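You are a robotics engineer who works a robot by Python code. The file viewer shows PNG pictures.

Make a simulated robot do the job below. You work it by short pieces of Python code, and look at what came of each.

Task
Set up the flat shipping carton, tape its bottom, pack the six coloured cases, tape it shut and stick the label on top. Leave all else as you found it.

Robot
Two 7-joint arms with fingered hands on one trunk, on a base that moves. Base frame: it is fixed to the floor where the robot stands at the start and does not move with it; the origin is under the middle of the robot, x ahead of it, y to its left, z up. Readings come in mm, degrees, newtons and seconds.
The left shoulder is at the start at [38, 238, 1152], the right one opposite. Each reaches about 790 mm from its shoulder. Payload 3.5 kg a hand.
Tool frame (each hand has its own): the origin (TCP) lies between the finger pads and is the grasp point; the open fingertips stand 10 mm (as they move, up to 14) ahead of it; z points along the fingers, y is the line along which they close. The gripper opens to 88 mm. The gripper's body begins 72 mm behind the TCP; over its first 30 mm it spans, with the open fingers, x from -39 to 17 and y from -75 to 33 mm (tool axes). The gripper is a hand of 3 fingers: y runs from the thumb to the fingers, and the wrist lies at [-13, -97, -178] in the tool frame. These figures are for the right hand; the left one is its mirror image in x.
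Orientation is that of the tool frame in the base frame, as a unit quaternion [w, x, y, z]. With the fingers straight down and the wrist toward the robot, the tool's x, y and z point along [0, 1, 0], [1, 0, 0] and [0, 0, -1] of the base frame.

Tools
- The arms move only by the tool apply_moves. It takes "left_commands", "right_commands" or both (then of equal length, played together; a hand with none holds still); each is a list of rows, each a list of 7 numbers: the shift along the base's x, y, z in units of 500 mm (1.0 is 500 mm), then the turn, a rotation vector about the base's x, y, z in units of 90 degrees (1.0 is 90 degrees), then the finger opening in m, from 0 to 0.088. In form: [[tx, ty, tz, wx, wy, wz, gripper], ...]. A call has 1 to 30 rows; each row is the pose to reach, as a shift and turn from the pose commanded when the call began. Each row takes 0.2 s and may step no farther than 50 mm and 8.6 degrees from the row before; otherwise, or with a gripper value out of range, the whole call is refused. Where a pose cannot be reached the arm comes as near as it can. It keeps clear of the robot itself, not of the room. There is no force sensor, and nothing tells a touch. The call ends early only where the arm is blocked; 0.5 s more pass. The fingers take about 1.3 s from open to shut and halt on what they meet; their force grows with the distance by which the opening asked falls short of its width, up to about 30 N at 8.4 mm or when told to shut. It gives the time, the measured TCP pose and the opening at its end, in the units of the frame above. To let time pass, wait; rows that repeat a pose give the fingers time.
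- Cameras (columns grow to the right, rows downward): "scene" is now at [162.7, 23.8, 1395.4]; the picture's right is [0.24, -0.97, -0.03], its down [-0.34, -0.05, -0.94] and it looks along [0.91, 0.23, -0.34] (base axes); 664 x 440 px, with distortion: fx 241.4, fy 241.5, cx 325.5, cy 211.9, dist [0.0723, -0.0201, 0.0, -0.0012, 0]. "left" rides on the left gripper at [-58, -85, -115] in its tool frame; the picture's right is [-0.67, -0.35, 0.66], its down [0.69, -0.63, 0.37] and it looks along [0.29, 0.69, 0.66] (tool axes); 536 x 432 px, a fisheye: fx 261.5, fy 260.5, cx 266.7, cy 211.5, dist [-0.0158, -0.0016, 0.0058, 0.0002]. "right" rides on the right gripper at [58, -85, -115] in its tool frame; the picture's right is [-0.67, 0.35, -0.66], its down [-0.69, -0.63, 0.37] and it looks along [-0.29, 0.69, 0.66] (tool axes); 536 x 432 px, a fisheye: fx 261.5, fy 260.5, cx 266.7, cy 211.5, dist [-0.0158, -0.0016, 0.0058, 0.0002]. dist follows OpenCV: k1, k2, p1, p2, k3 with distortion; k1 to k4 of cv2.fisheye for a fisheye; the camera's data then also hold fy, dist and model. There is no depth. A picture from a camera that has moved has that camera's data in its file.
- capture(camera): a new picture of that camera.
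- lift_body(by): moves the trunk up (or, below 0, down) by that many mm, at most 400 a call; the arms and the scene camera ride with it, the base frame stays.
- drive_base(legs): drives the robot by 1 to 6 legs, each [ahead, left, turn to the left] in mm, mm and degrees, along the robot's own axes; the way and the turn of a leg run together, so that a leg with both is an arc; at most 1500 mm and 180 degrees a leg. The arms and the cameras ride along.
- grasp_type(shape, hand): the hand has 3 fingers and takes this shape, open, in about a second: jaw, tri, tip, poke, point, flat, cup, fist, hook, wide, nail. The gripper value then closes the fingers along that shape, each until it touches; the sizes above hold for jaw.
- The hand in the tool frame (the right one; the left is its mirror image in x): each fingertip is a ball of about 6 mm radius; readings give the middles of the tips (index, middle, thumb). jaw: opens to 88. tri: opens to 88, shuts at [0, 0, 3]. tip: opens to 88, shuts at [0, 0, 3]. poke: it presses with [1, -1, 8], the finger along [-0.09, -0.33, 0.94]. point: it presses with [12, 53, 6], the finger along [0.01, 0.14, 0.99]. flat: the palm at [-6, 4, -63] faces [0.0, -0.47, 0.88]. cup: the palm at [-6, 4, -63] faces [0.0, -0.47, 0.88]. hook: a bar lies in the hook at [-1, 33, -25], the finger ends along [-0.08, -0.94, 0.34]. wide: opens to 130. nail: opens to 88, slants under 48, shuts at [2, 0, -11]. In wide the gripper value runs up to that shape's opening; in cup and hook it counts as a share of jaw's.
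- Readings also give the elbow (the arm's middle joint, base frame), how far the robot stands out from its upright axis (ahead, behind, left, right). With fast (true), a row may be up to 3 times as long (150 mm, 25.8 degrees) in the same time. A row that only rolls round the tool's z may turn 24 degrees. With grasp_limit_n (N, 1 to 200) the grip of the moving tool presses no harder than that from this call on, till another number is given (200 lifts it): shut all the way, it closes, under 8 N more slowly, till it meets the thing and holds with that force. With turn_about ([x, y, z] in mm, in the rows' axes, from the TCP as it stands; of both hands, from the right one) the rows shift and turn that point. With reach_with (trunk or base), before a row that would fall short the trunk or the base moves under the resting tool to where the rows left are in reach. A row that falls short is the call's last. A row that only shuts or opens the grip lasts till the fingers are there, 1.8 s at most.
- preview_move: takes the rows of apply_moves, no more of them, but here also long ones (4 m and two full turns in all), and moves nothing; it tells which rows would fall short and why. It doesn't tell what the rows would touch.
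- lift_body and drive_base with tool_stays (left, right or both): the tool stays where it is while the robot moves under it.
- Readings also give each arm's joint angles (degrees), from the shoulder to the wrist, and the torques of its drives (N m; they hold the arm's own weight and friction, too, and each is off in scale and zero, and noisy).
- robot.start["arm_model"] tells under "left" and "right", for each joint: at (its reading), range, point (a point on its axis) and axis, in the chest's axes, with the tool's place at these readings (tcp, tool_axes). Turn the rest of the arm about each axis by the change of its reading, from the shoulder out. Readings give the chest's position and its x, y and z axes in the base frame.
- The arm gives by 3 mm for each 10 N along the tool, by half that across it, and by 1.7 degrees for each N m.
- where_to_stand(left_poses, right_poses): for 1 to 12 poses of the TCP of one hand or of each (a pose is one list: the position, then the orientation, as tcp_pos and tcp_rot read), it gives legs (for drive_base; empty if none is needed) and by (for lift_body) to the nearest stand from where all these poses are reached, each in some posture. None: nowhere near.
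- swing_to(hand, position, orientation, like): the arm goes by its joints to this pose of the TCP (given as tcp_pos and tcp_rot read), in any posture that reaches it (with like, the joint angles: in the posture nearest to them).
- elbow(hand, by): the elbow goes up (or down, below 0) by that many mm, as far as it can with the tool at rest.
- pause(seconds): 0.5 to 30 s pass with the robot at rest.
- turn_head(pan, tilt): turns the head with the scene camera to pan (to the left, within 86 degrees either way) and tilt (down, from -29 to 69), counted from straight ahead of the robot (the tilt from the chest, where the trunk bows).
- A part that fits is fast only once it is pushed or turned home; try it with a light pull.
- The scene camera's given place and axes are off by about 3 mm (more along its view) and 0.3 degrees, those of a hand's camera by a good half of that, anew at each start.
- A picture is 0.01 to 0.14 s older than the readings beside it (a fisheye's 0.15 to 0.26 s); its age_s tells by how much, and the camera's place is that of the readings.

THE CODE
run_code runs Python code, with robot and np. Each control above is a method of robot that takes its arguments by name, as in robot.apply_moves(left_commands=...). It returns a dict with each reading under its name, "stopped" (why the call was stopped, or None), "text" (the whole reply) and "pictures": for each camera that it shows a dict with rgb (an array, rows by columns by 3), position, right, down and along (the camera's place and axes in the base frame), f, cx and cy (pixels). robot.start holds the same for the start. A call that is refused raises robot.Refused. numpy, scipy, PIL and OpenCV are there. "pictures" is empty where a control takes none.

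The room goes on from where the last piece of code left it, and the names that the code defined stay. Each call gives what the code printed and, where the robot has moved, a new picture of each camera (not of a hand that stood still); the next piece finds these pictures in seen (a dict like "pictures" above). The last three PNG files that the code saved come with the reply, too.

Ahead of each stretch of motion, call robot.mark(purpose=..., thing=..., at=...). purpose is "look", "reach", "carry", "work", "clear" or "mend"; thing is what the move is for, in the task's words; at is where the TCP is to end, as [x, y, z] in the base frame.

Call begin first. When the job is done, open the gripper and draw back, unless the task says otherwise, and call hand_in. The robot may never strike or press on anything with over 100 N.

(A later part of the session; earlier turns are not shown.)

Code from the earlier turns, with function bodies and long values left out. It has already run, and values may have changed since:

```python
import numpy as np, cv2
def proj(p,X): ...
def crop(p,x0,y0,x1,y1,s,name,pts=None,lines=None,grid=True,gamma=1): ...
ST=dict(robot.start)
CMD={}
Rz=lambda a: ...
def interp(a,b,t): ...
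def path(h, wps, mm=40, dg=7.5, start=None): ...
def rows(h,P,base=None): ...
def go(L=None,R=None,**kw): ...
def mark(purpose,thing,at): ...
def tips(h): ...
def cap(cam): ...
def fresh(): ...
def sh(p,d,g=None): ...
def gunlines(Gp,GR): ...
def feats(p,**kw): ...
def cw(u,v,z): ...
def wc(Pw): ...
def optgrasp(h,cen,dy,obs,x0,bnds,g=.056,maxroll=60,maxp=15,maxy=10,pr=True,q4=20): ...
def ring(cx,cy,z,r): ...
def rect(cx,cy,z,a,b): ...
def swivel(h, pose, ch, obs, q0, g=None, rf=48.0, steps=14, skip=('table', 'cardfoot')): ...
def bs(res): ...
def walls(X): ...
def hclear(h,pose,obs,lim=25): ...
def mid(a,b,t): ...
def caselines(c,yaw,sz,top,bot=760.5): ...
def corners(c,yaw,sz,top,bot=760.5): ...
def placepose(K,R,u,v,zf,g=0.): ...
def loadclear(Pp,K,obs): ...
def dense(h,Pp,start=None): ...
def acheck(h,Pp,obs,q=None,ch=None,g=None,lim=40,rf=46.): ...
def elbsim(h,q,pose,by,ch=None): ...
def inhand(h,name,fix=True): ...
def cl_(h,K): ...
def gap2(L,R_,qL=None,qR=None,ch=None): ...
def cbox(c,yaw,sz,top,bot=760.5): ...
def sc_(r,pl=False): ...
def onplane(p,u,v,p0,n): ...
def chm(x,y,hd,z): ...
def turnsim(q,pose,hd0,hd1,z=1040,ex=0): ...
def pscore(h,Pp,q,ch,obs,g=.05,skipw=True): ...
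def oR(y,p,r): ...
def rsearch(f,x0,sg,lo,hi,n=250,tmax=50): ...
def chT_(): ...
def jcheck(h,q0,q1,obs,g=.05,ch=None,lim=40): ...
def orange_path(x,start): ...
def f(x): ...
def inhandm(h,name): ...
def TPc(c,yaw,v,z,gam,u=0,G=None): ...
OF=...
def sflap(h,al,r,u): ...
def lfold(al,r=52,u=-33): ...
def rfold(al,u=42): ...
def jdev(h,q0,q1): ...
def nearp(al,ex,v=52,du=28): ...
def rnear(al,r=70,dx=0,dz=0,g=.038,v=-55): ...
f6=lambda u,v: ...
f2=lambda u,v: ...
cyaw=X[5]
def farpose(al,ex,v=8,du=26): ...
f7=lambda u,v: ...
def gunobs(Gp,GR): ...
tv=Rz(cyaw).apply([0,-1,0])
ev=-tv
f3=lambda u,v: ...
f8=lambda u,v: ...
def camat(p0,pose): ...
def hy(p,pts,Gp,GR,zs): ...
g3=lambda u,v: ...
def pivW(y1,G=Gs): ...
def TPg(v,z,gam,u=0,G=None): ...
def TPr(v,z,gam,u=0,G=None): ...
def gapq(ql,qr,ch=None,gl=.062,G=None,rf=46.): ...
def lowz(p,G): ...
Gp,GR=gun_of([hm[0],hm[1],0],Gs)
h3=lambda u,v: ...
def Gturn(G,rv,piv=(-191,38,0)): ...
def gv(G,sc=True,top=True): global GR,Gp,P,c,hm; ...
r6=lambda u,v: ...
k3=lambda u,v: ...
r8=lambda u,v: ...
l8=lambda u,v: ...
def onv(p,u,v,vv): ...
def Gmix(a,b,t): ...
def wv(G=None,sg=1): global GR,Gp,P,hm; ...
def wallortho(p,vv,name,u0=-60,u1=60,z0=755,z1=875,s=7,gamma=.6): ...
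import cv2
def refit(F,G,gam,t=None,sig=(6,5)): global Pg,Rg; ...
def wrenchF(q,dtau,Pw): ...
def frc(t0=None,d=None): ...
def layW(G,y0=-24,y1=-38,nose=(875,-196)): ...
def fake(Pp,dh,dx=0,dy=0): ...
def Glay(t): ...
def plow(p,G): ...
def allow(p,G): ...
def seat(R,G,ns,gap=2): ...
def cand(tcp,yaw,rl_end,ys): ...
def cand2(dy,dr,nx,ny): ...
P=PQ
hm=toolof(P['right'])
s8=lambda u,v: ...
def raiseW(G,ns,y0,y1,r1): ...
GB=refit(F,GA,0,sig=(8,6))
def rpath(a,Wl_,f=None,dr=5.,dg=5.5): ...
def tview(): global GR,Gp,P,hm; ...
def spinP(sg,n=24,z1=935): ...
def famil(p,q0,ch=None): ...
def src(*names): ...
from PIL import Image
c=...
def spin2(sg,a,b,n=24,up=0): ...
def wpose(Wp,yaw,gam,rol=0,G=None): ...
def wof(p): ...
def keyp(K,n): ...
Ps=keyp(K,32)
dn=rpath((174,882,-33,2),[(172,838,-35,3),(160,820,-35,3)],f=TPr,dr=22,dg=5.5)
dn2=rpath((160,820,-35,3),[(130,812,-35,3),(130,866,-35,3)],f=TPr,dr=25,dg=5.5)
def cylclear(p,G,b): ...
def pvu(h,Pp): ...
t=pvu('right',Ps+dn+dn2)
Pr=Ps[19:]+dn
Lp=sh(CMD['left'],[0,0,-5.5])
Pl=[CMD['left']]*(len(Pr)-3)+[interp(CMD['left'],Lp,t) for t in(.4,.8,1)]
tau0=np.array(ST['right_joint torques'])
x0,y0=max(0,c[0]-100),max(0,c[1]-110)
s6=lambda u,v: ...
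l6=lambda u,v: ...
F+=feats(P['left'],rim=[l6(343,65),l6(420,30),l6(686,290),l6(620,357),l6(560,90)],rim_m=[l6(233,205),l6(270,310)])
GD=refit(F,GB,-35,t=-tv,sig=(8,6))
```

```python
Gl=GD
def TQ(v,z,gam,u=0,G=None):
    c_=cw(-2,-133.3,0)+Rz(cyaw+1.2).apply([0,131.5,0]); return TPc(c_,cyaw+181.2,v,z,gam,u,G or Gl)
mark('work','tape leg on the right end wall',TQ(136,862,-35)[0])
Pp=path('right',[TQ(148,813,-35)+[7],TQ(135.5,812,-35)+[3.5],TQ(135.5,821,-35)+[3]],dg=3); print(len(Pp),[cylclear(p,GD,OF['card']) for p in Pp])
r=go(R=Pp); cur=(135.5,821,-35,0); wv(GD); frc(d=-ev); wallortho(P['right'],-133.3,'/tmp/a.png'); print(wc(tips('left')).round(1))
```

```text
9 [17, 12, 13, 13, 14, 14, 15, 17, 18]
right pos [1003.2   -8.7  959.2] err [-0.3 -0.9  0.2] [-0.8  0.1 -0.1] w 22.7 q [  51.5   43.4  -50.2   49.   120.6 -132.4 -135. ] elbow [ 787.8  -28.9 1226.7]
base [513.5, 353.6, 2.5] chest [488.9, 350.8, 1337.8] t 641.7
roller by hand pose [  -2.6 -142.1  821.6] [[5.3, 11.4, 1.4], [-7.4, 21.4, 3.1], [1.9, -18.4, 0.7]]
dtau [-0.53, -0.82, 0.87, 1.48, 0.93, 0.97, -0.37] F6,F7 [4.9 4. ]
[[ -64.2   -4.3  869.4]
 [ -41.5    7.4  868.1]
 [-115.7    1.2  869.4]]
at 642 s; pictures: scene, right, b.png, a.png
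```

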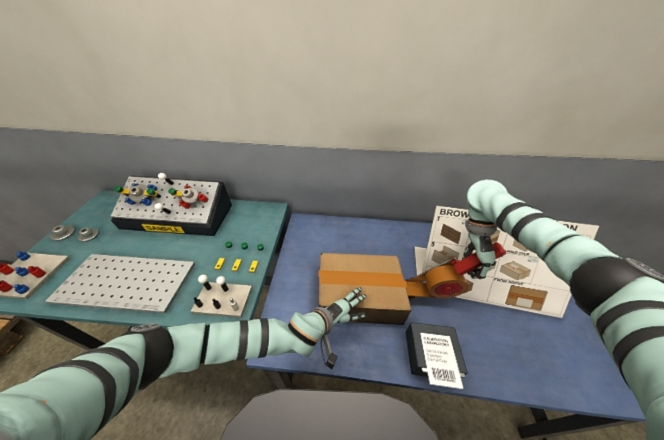

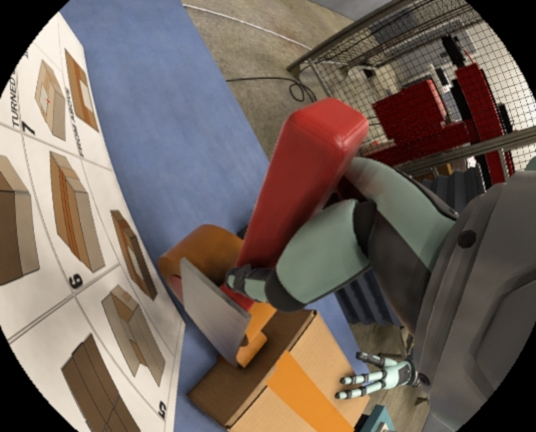

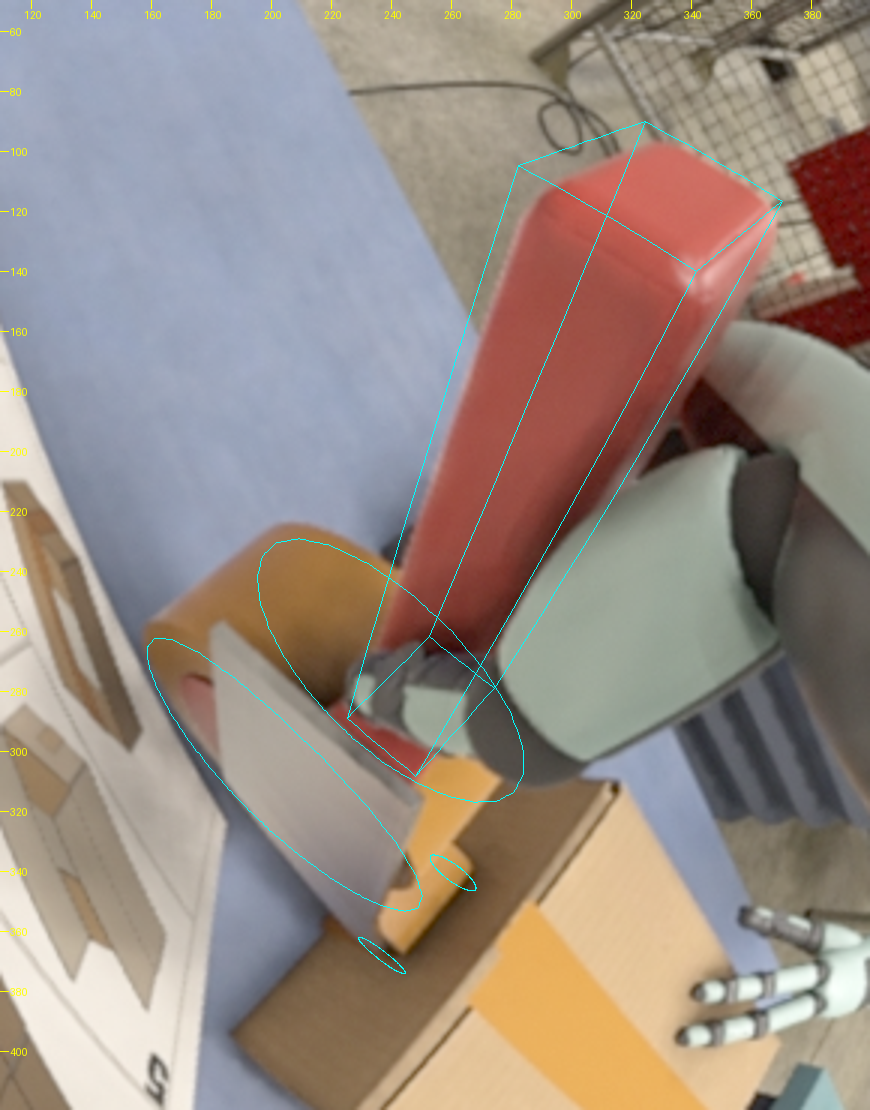

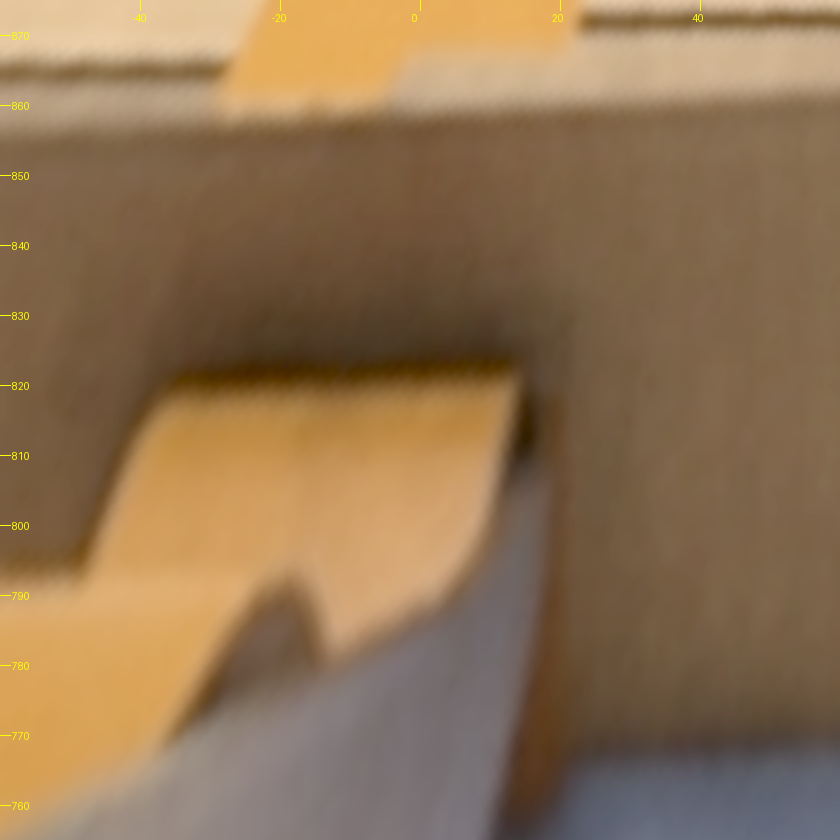

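```python
Pp=rpath(cur,[(130.8,818,-35,-2)],f=TQ,dr=3)+rpath((130.8,818,-35,-2),[(130.8,842,-35,-2.5)],f=TQ,dr=4.5); print(len(Pp),[cylclear(p,GD,OF['card']) for p in Pp])
r=go(R=Pp); cur=(130.8,842,-35,-2.5); wv(GD); frc(d=-ev); wallortho(P['right'],-133.3,'/tmp/a.png'); print(wc(tips('left')).round(1))
crop(P['right'],205,320,285,400,12,'/tmp/c.png',gamma=.55)
```

```text
8 [17, 16, 18, 20, 22, 24, 25, 27]
right pos [1004.4   -4.7  981.1] err [-1.4 -1.7  1.1] [-1.   0.1  0. ] w 22.7 q [  52.9   45.5  -51.4   52.8  125.5 -135.9 -129.8] elbow [ 787.6  -34.8 1235.4]
base [513.5, 353.6, 2.5] chest [488.7, 350.5, 1337.8] t 643.8
roller by hand pose [  -1.3 -138.2  841.5] [[6.0, 13.5, 1.8], [-5.8, 21.2, 2.7], [1.9, -18.4, 0.7]]
dtau [0.69, -1.69, 2.03, 1.62, 1.22, 1.4, -0.61] F6,F7 [6.7 6.5]
[[ -65.    -3.7  869.3]
 [ -42.3    8.   868. ]
 [-116.6    1.8  869.3]]
at 644 s; pictures: scene, right, b.png, a.png, c.png
```

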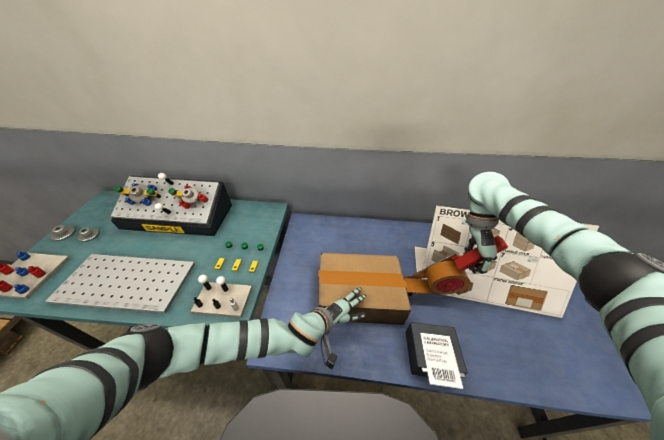

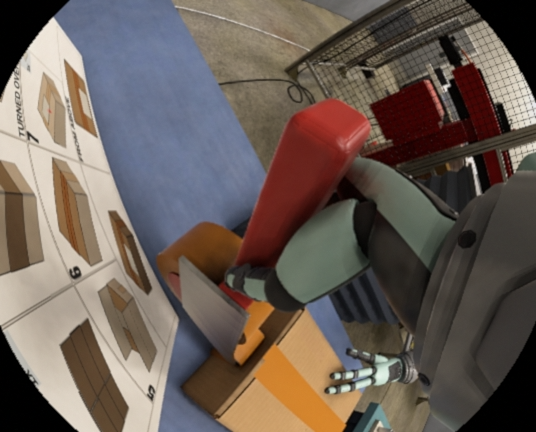

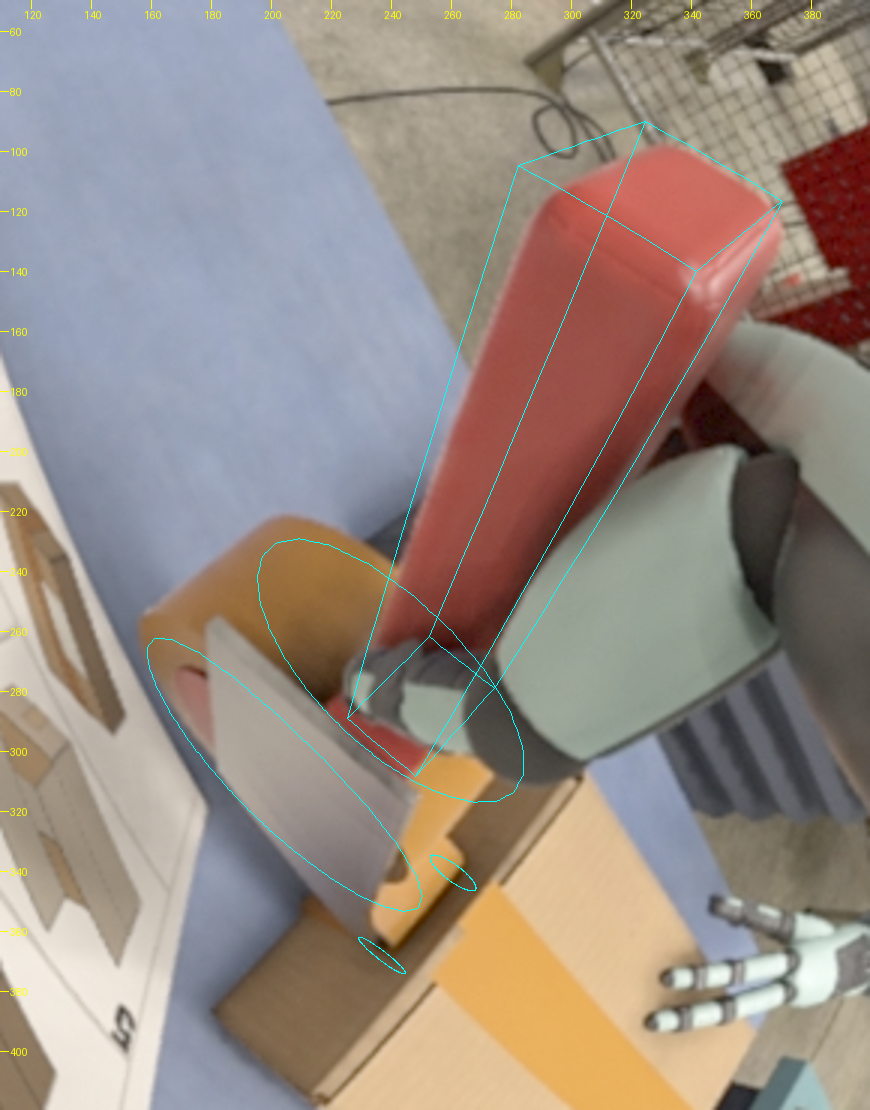

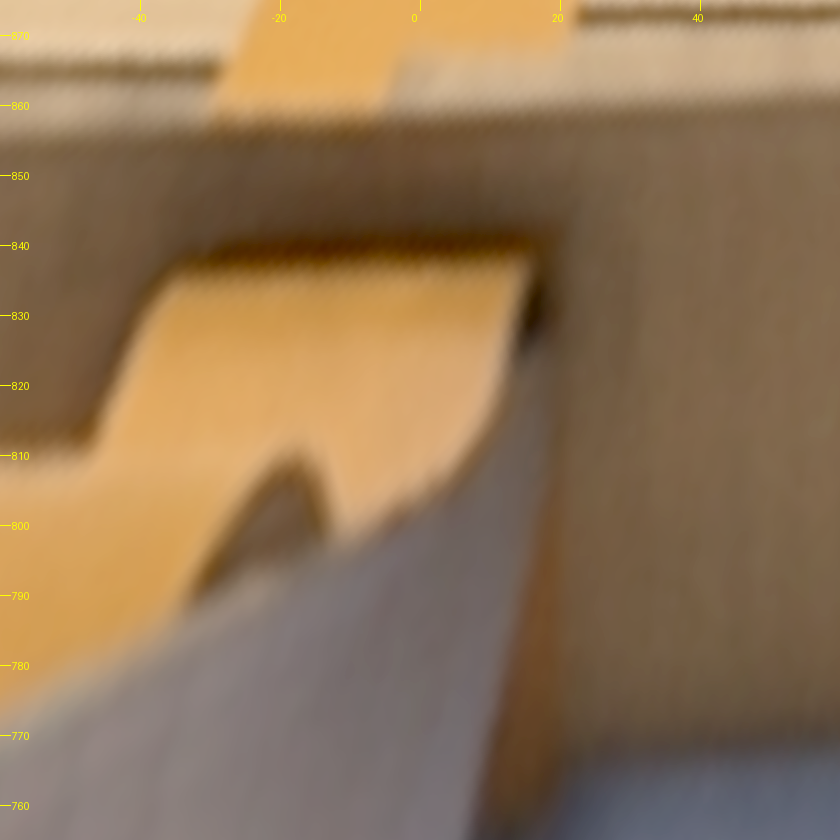

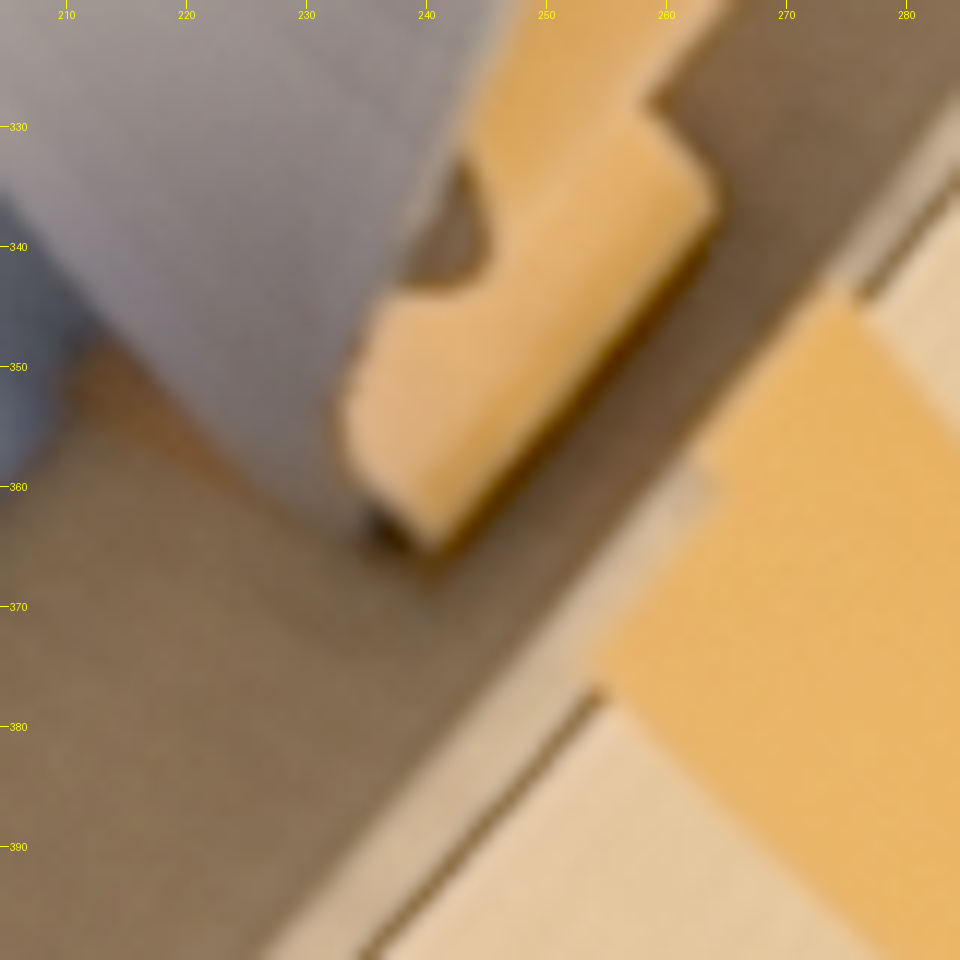

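```python
acc=np.mean([cap('right')['rgb'].astype(float) for _ in range(6)],0); pr=dict(P['right']); 
rat=acc[...,2]/(acc[...,0]+1); pr['rgb']=np.repeat(np.clip((rat-.15)/.5,0,1)[...,None]*255,3,2).astype(np.uint8)
wallortho(pr,-133.3,'/tmp/a.png',gamma=1)
pr['rgb']=np.clip(acc*2.6,0,255).astype(np.uint8); wallortho(pr,-133.3,'/tmp/b.png',gamma=1)
crop(P['scene'],390,260,450,315,16,'/tmp/c.png',gamma=.6)
```

```text
at 644 s; pictures: a.png, b.png, c.png
```

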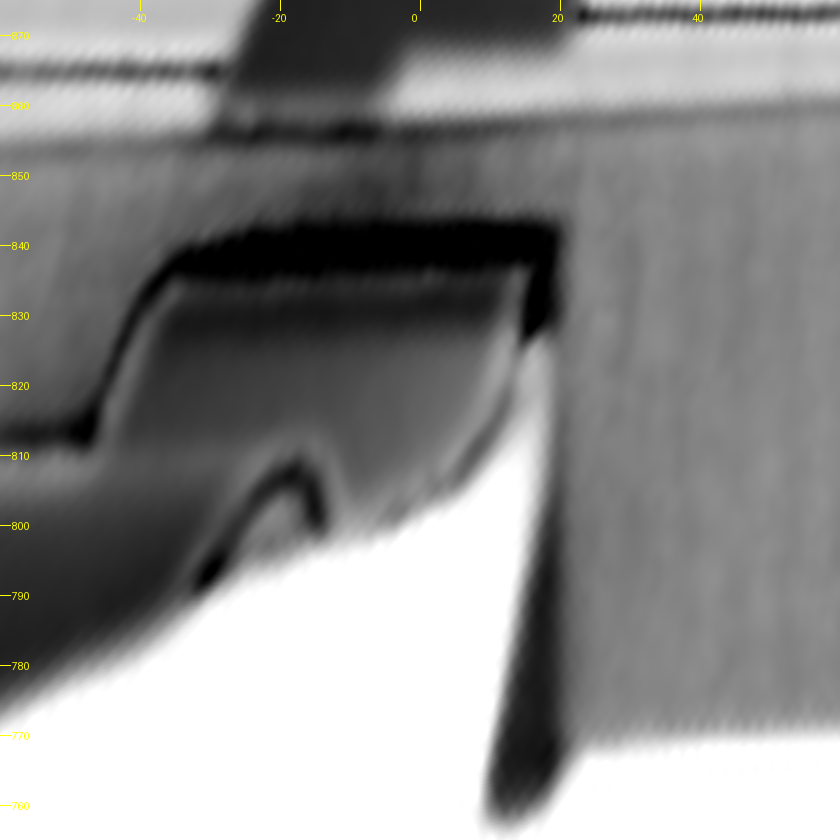

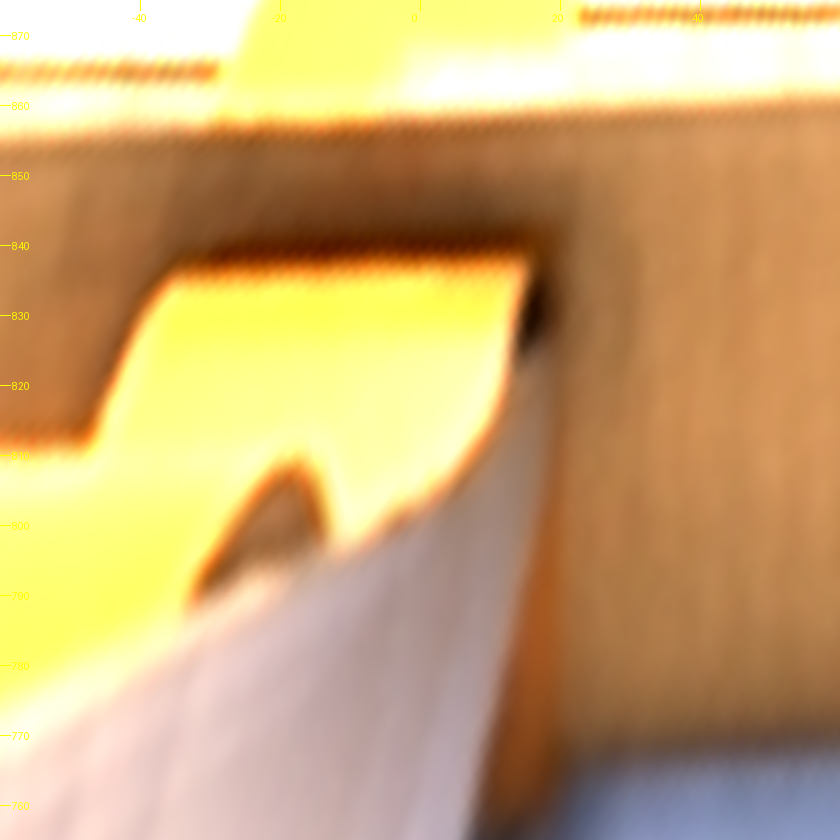

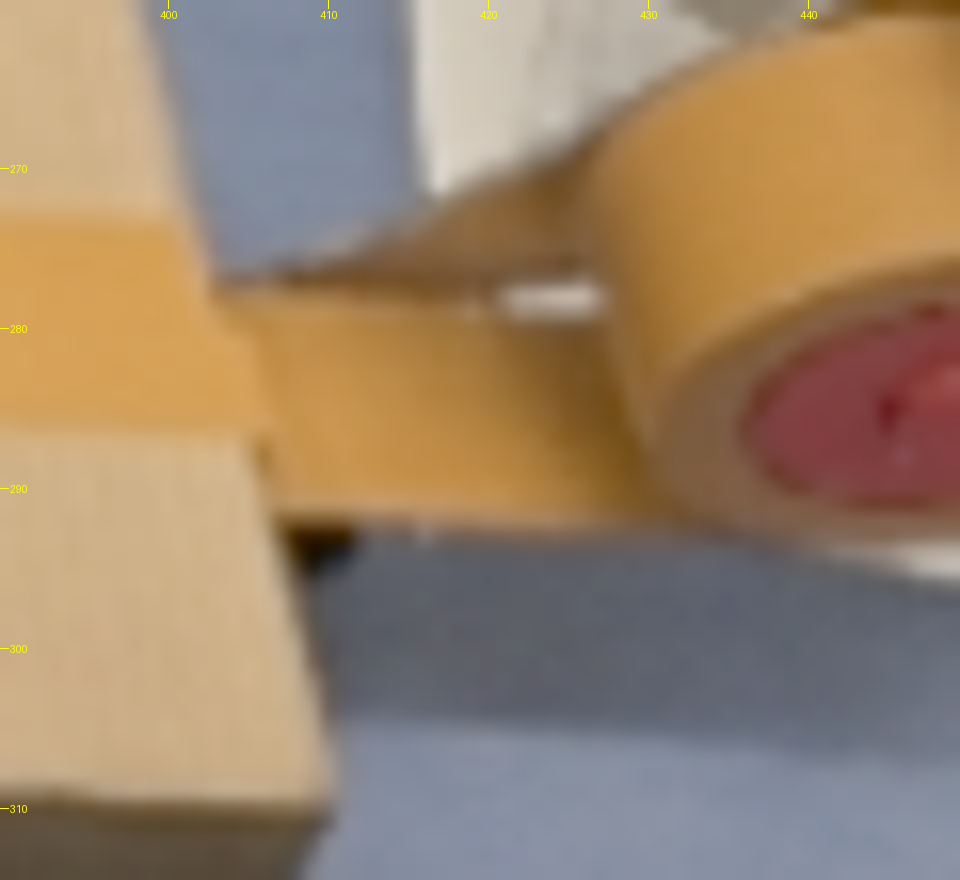

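```python
Pp=rpath(cur,[(130.5,866,-34.5,-3),(129.5,874,-32,-3)],f=TQ,dr=4.5); print(len(Pp))
r=go(R=Pp); cur=(129.5,874,-32,-3); wv(GD); frc(d=-ev); print(wc(tips('left')).round(1))
def ratio(camn,n=4):
    L_=[cap(camn) for _ in range(n)]; acc=np.mean([x['rgb'].astype(float) for x in L_],0); pr=dict(L_[-1]); rat=acc[...,2]/(acc[...,0]+1)
    pr['rgb']=np.repeat(np.clip((rat-.15)/.5,0,1)[...,None]*255,3,2).astype(np.uint8); return pr
wallortho(ratio('right'),-133.3,'/tmp/a.png',gamma=1,z1=890); crop(P['right'],195,310,285,400,11,'/tmp/c.png',gamma=.55)
```

```text
8
right pos [1005.2    5.2 1021.2] err [-0.7 -0.6  1.6] [-0.1 -0.1  0.3] w 22.7 q [  56.8   49.6  -55.8   60.2  134.6 -140.9 -119.9] elbow [ 793.1  -45.5 1261.6]
base [513.4, 353.7, 2.5] chest [488.7, 350.6, 1338.9] t 645.8
roller by hand pose [  -1.3 -134.5  876. ] [[6.0, 13.5, 1.8], [-7.1, 21.0, 3.0], [1.9, -18.4, 0.7]]
dtau [-0.49, -1.31, 1.77, 0.49, 0.69, 1.02, -0.37] F6,F7 [4.4 3.9]
[[ -62.9   -4.3  869. ]
 [ -42.6    8.4  867.5]
 [-116.9    2.3  868.9]]
at 646 s; pictures: scene, right, b.png, a.png, c.png
```

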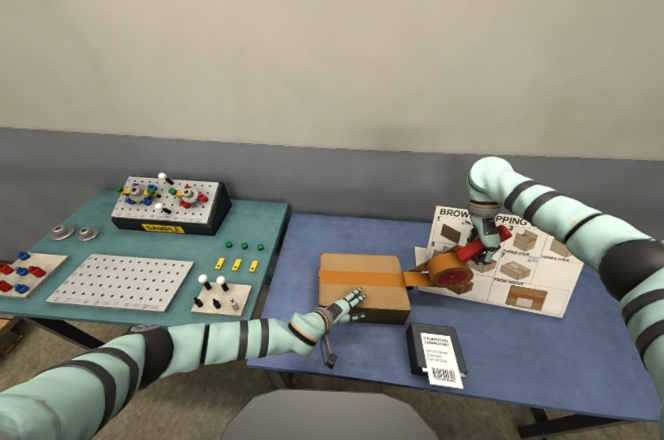

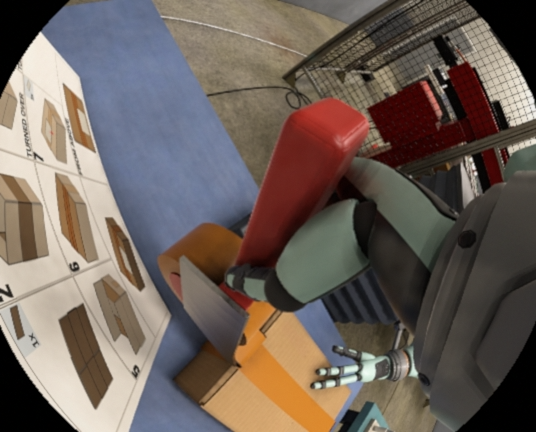

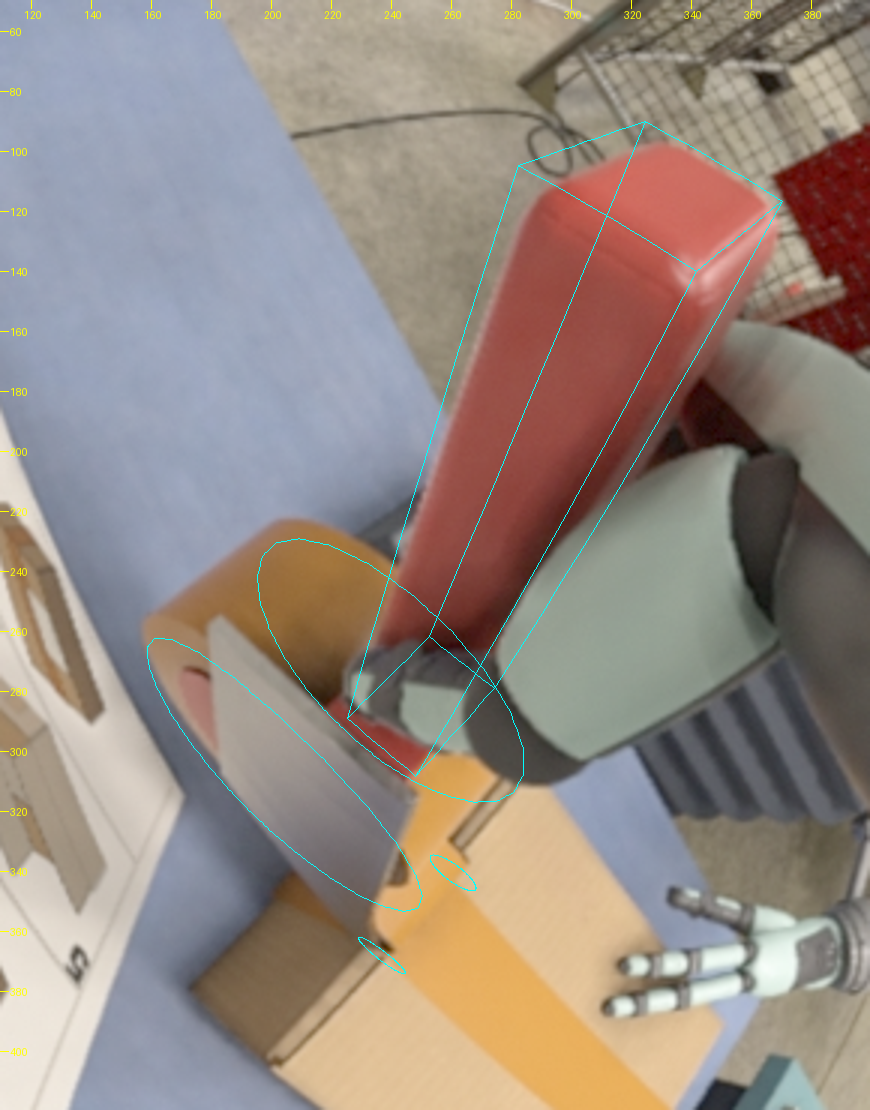

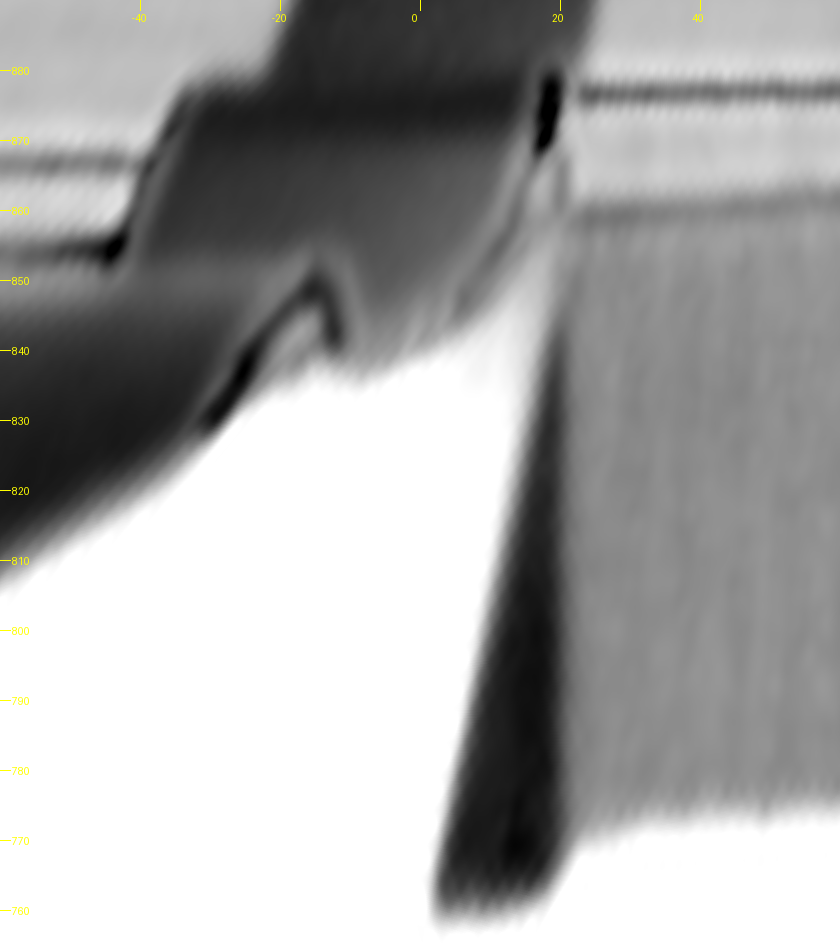

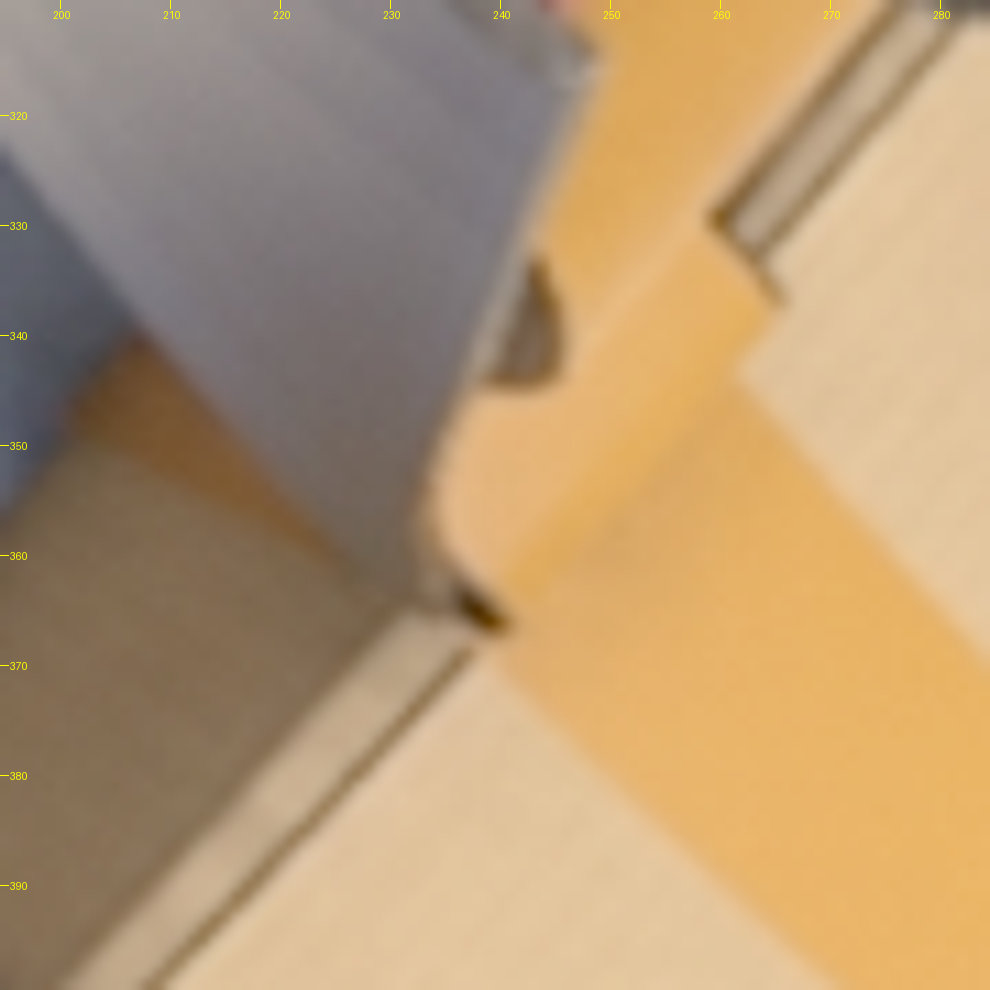

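```python
Pp=rpath(cur,[(142,876,-32,-3)],f=TQ,dr=6.5)+rpath((142,876,-32,-3),[(196,872,-33,2)],f=TQ,dr=19); print(len(Pp),[cylclear(p,GD,OF['card']) for p in Pp]); acheck('right',Pp,OF,lim=90)
mark('clear','tape gun',Pp[-1][0])
r=go(R=Pp); cur=(196,872,-33,2); wv(GD)
wallortho(ratio('right'),-133.3,'/tmp/a.png',gamma=1,z1=890); crop(P['right'],185,310,305,430,8,'/tmp/c.png',gamma=.55)
```

```text
5 [46, 45, 43, 41, 38]
right n 5 err 0.001 margin 23 qend [  54.   51.  -50.   50.  128. -141. -134.] elb [ 784.  -58. 1257.] {}
right pos [1001.9  -62.9 1015.4] err [-2.   0.5  0.3] [0.5 0.3 0.1] w 22.9 q [  54.1   51.9  -50.6   51.7  129.5 -140.9 -132.8] elbow [ 780.1  -58.8 1258.4]
base [513.4, 353.6, 2.5] chest [488.8, 350.3, 1338.9] t 647.3
roller by hand pose [  -5.3 -199.7  875.5] [[5.2, 12.1, 2.5], [-12.2, 21.0, 2.5], [0.6, -18.7, 1.2]]
at 647 s; pictures: scene, right, left, b.png, a.png, c.png
```

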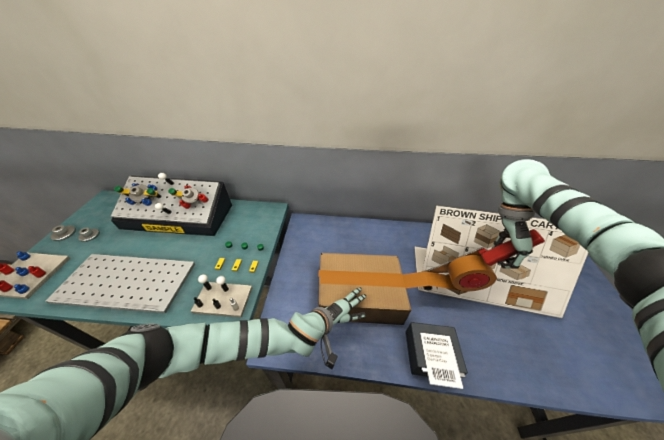

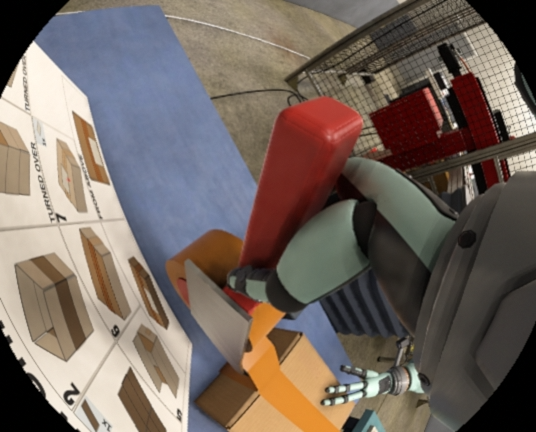

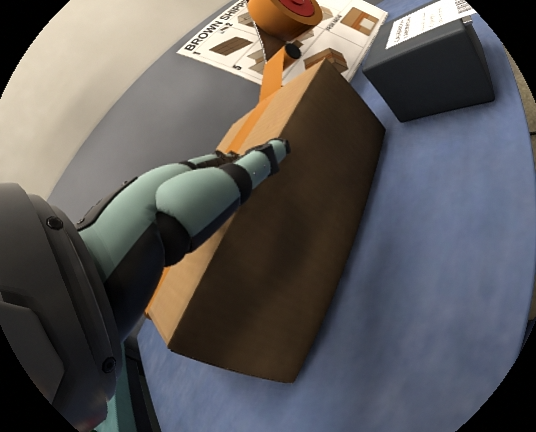

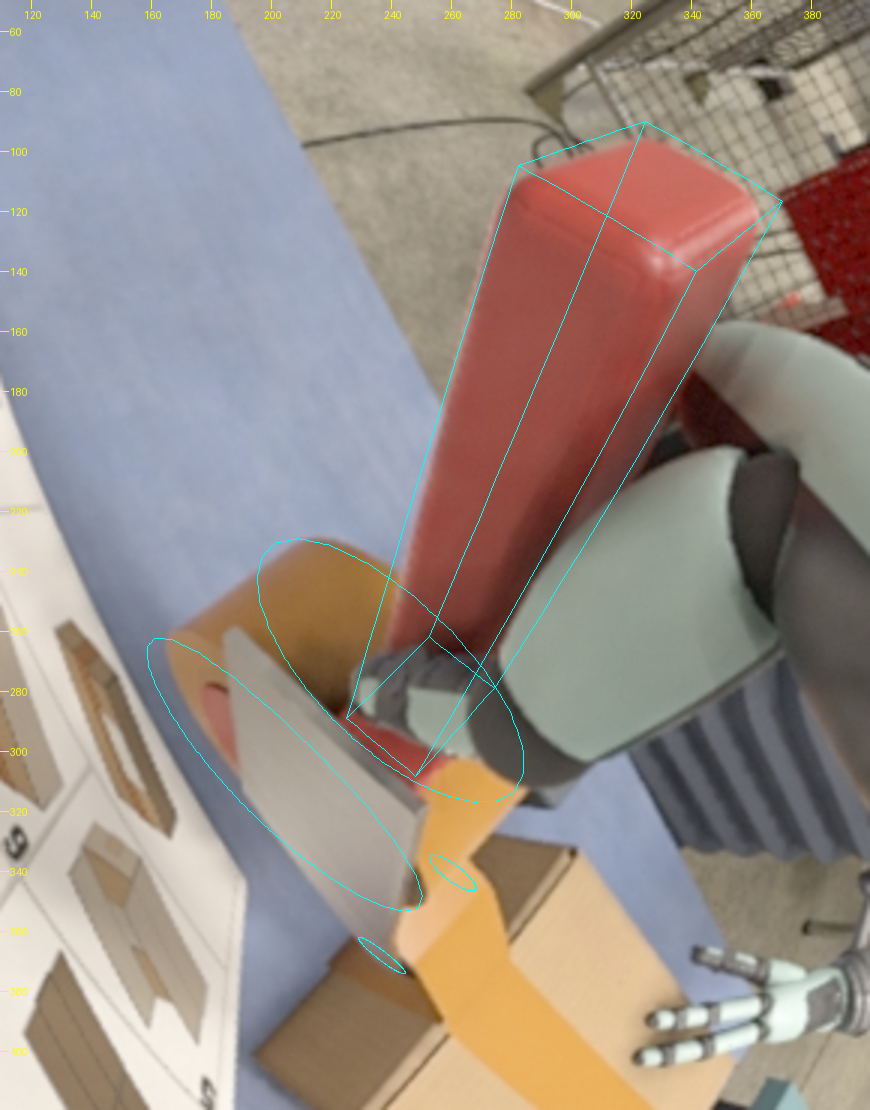

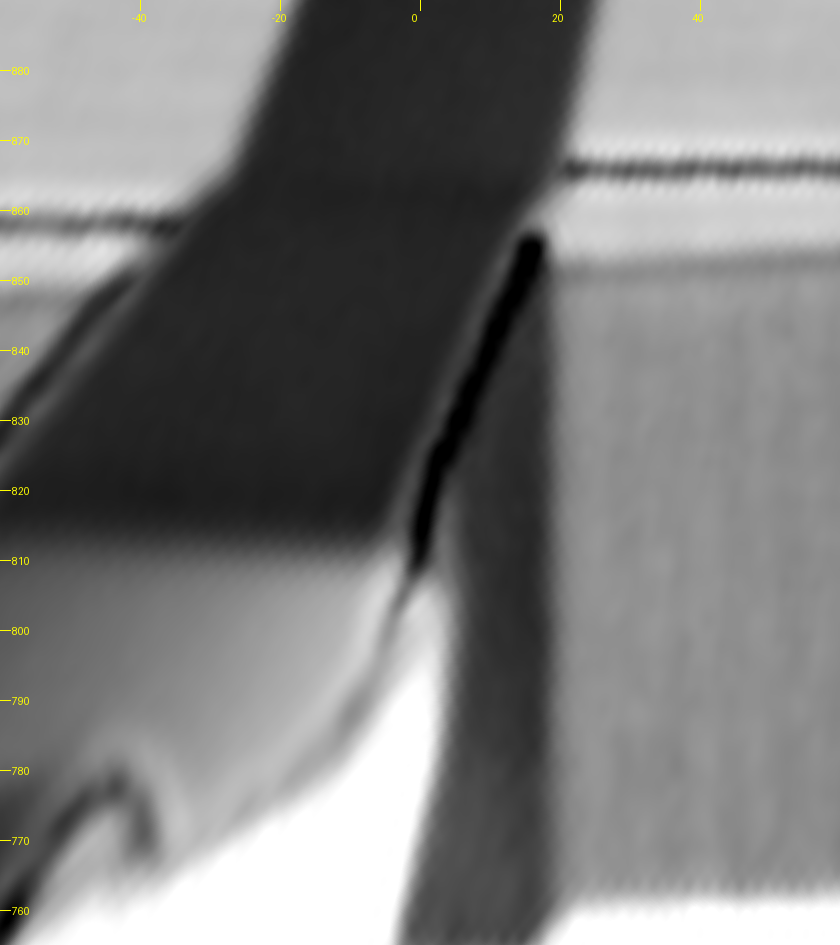

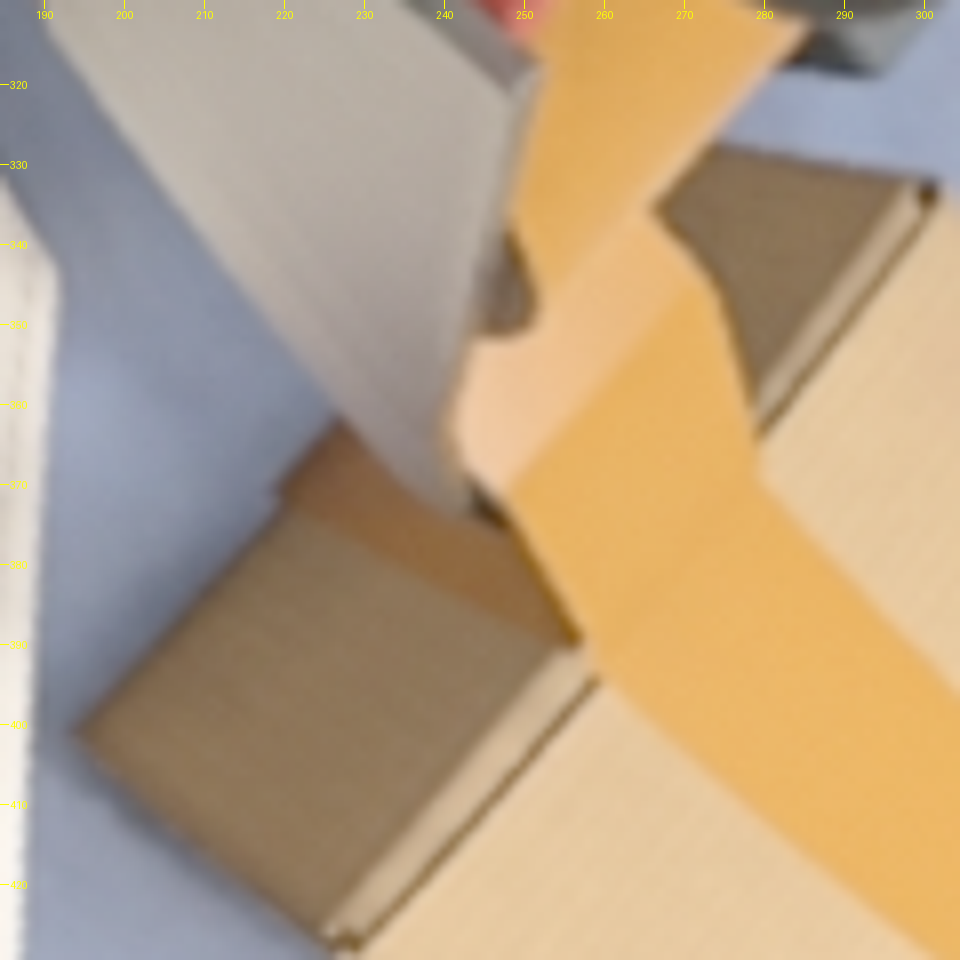

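```python
P=fresh(); print(P['left']['position'],P['right']['position'])
crop(P['left'],350,0,510,130,7,'/tmp/a.png',gamma=.7)
crop(P['scene'],395,315,480,395,11,'/tmp/b.png',gamma=.8)
# card rectified from the right camera
BL,TL,BR,TR=[np.array(x,float) for x in((1023,76,768),(1172,57,1026),(970,-341,767),(1119,-360,1026))]
def cardview(p,name,s=2.4):
    W_,H_=420,298; a,b=np.meshgrid(np.arange(0,W_,1/s)/W_,np.arange(0,H_,1/s)/H_); X_=TL+(TR-TL)*a.reshape(-1,1)+(BL-TL)*b.reshape(-1,1)
    q=proj(p,X_).astype(np.float32); Image.fromarray(cv2.remap(p['rgb'],q[:,0].reshape(a.shape),q[:,1].reshape(a.shape),cv2.INTER_CUBIC)).save(name)
cardview(P['right'],'/tmp/c.png')
```

```text
[760.4 354.9 916.1] [1082.1 -108.5 1139.3]
at 647 s; pictures: a.png, b.png, c.png
```

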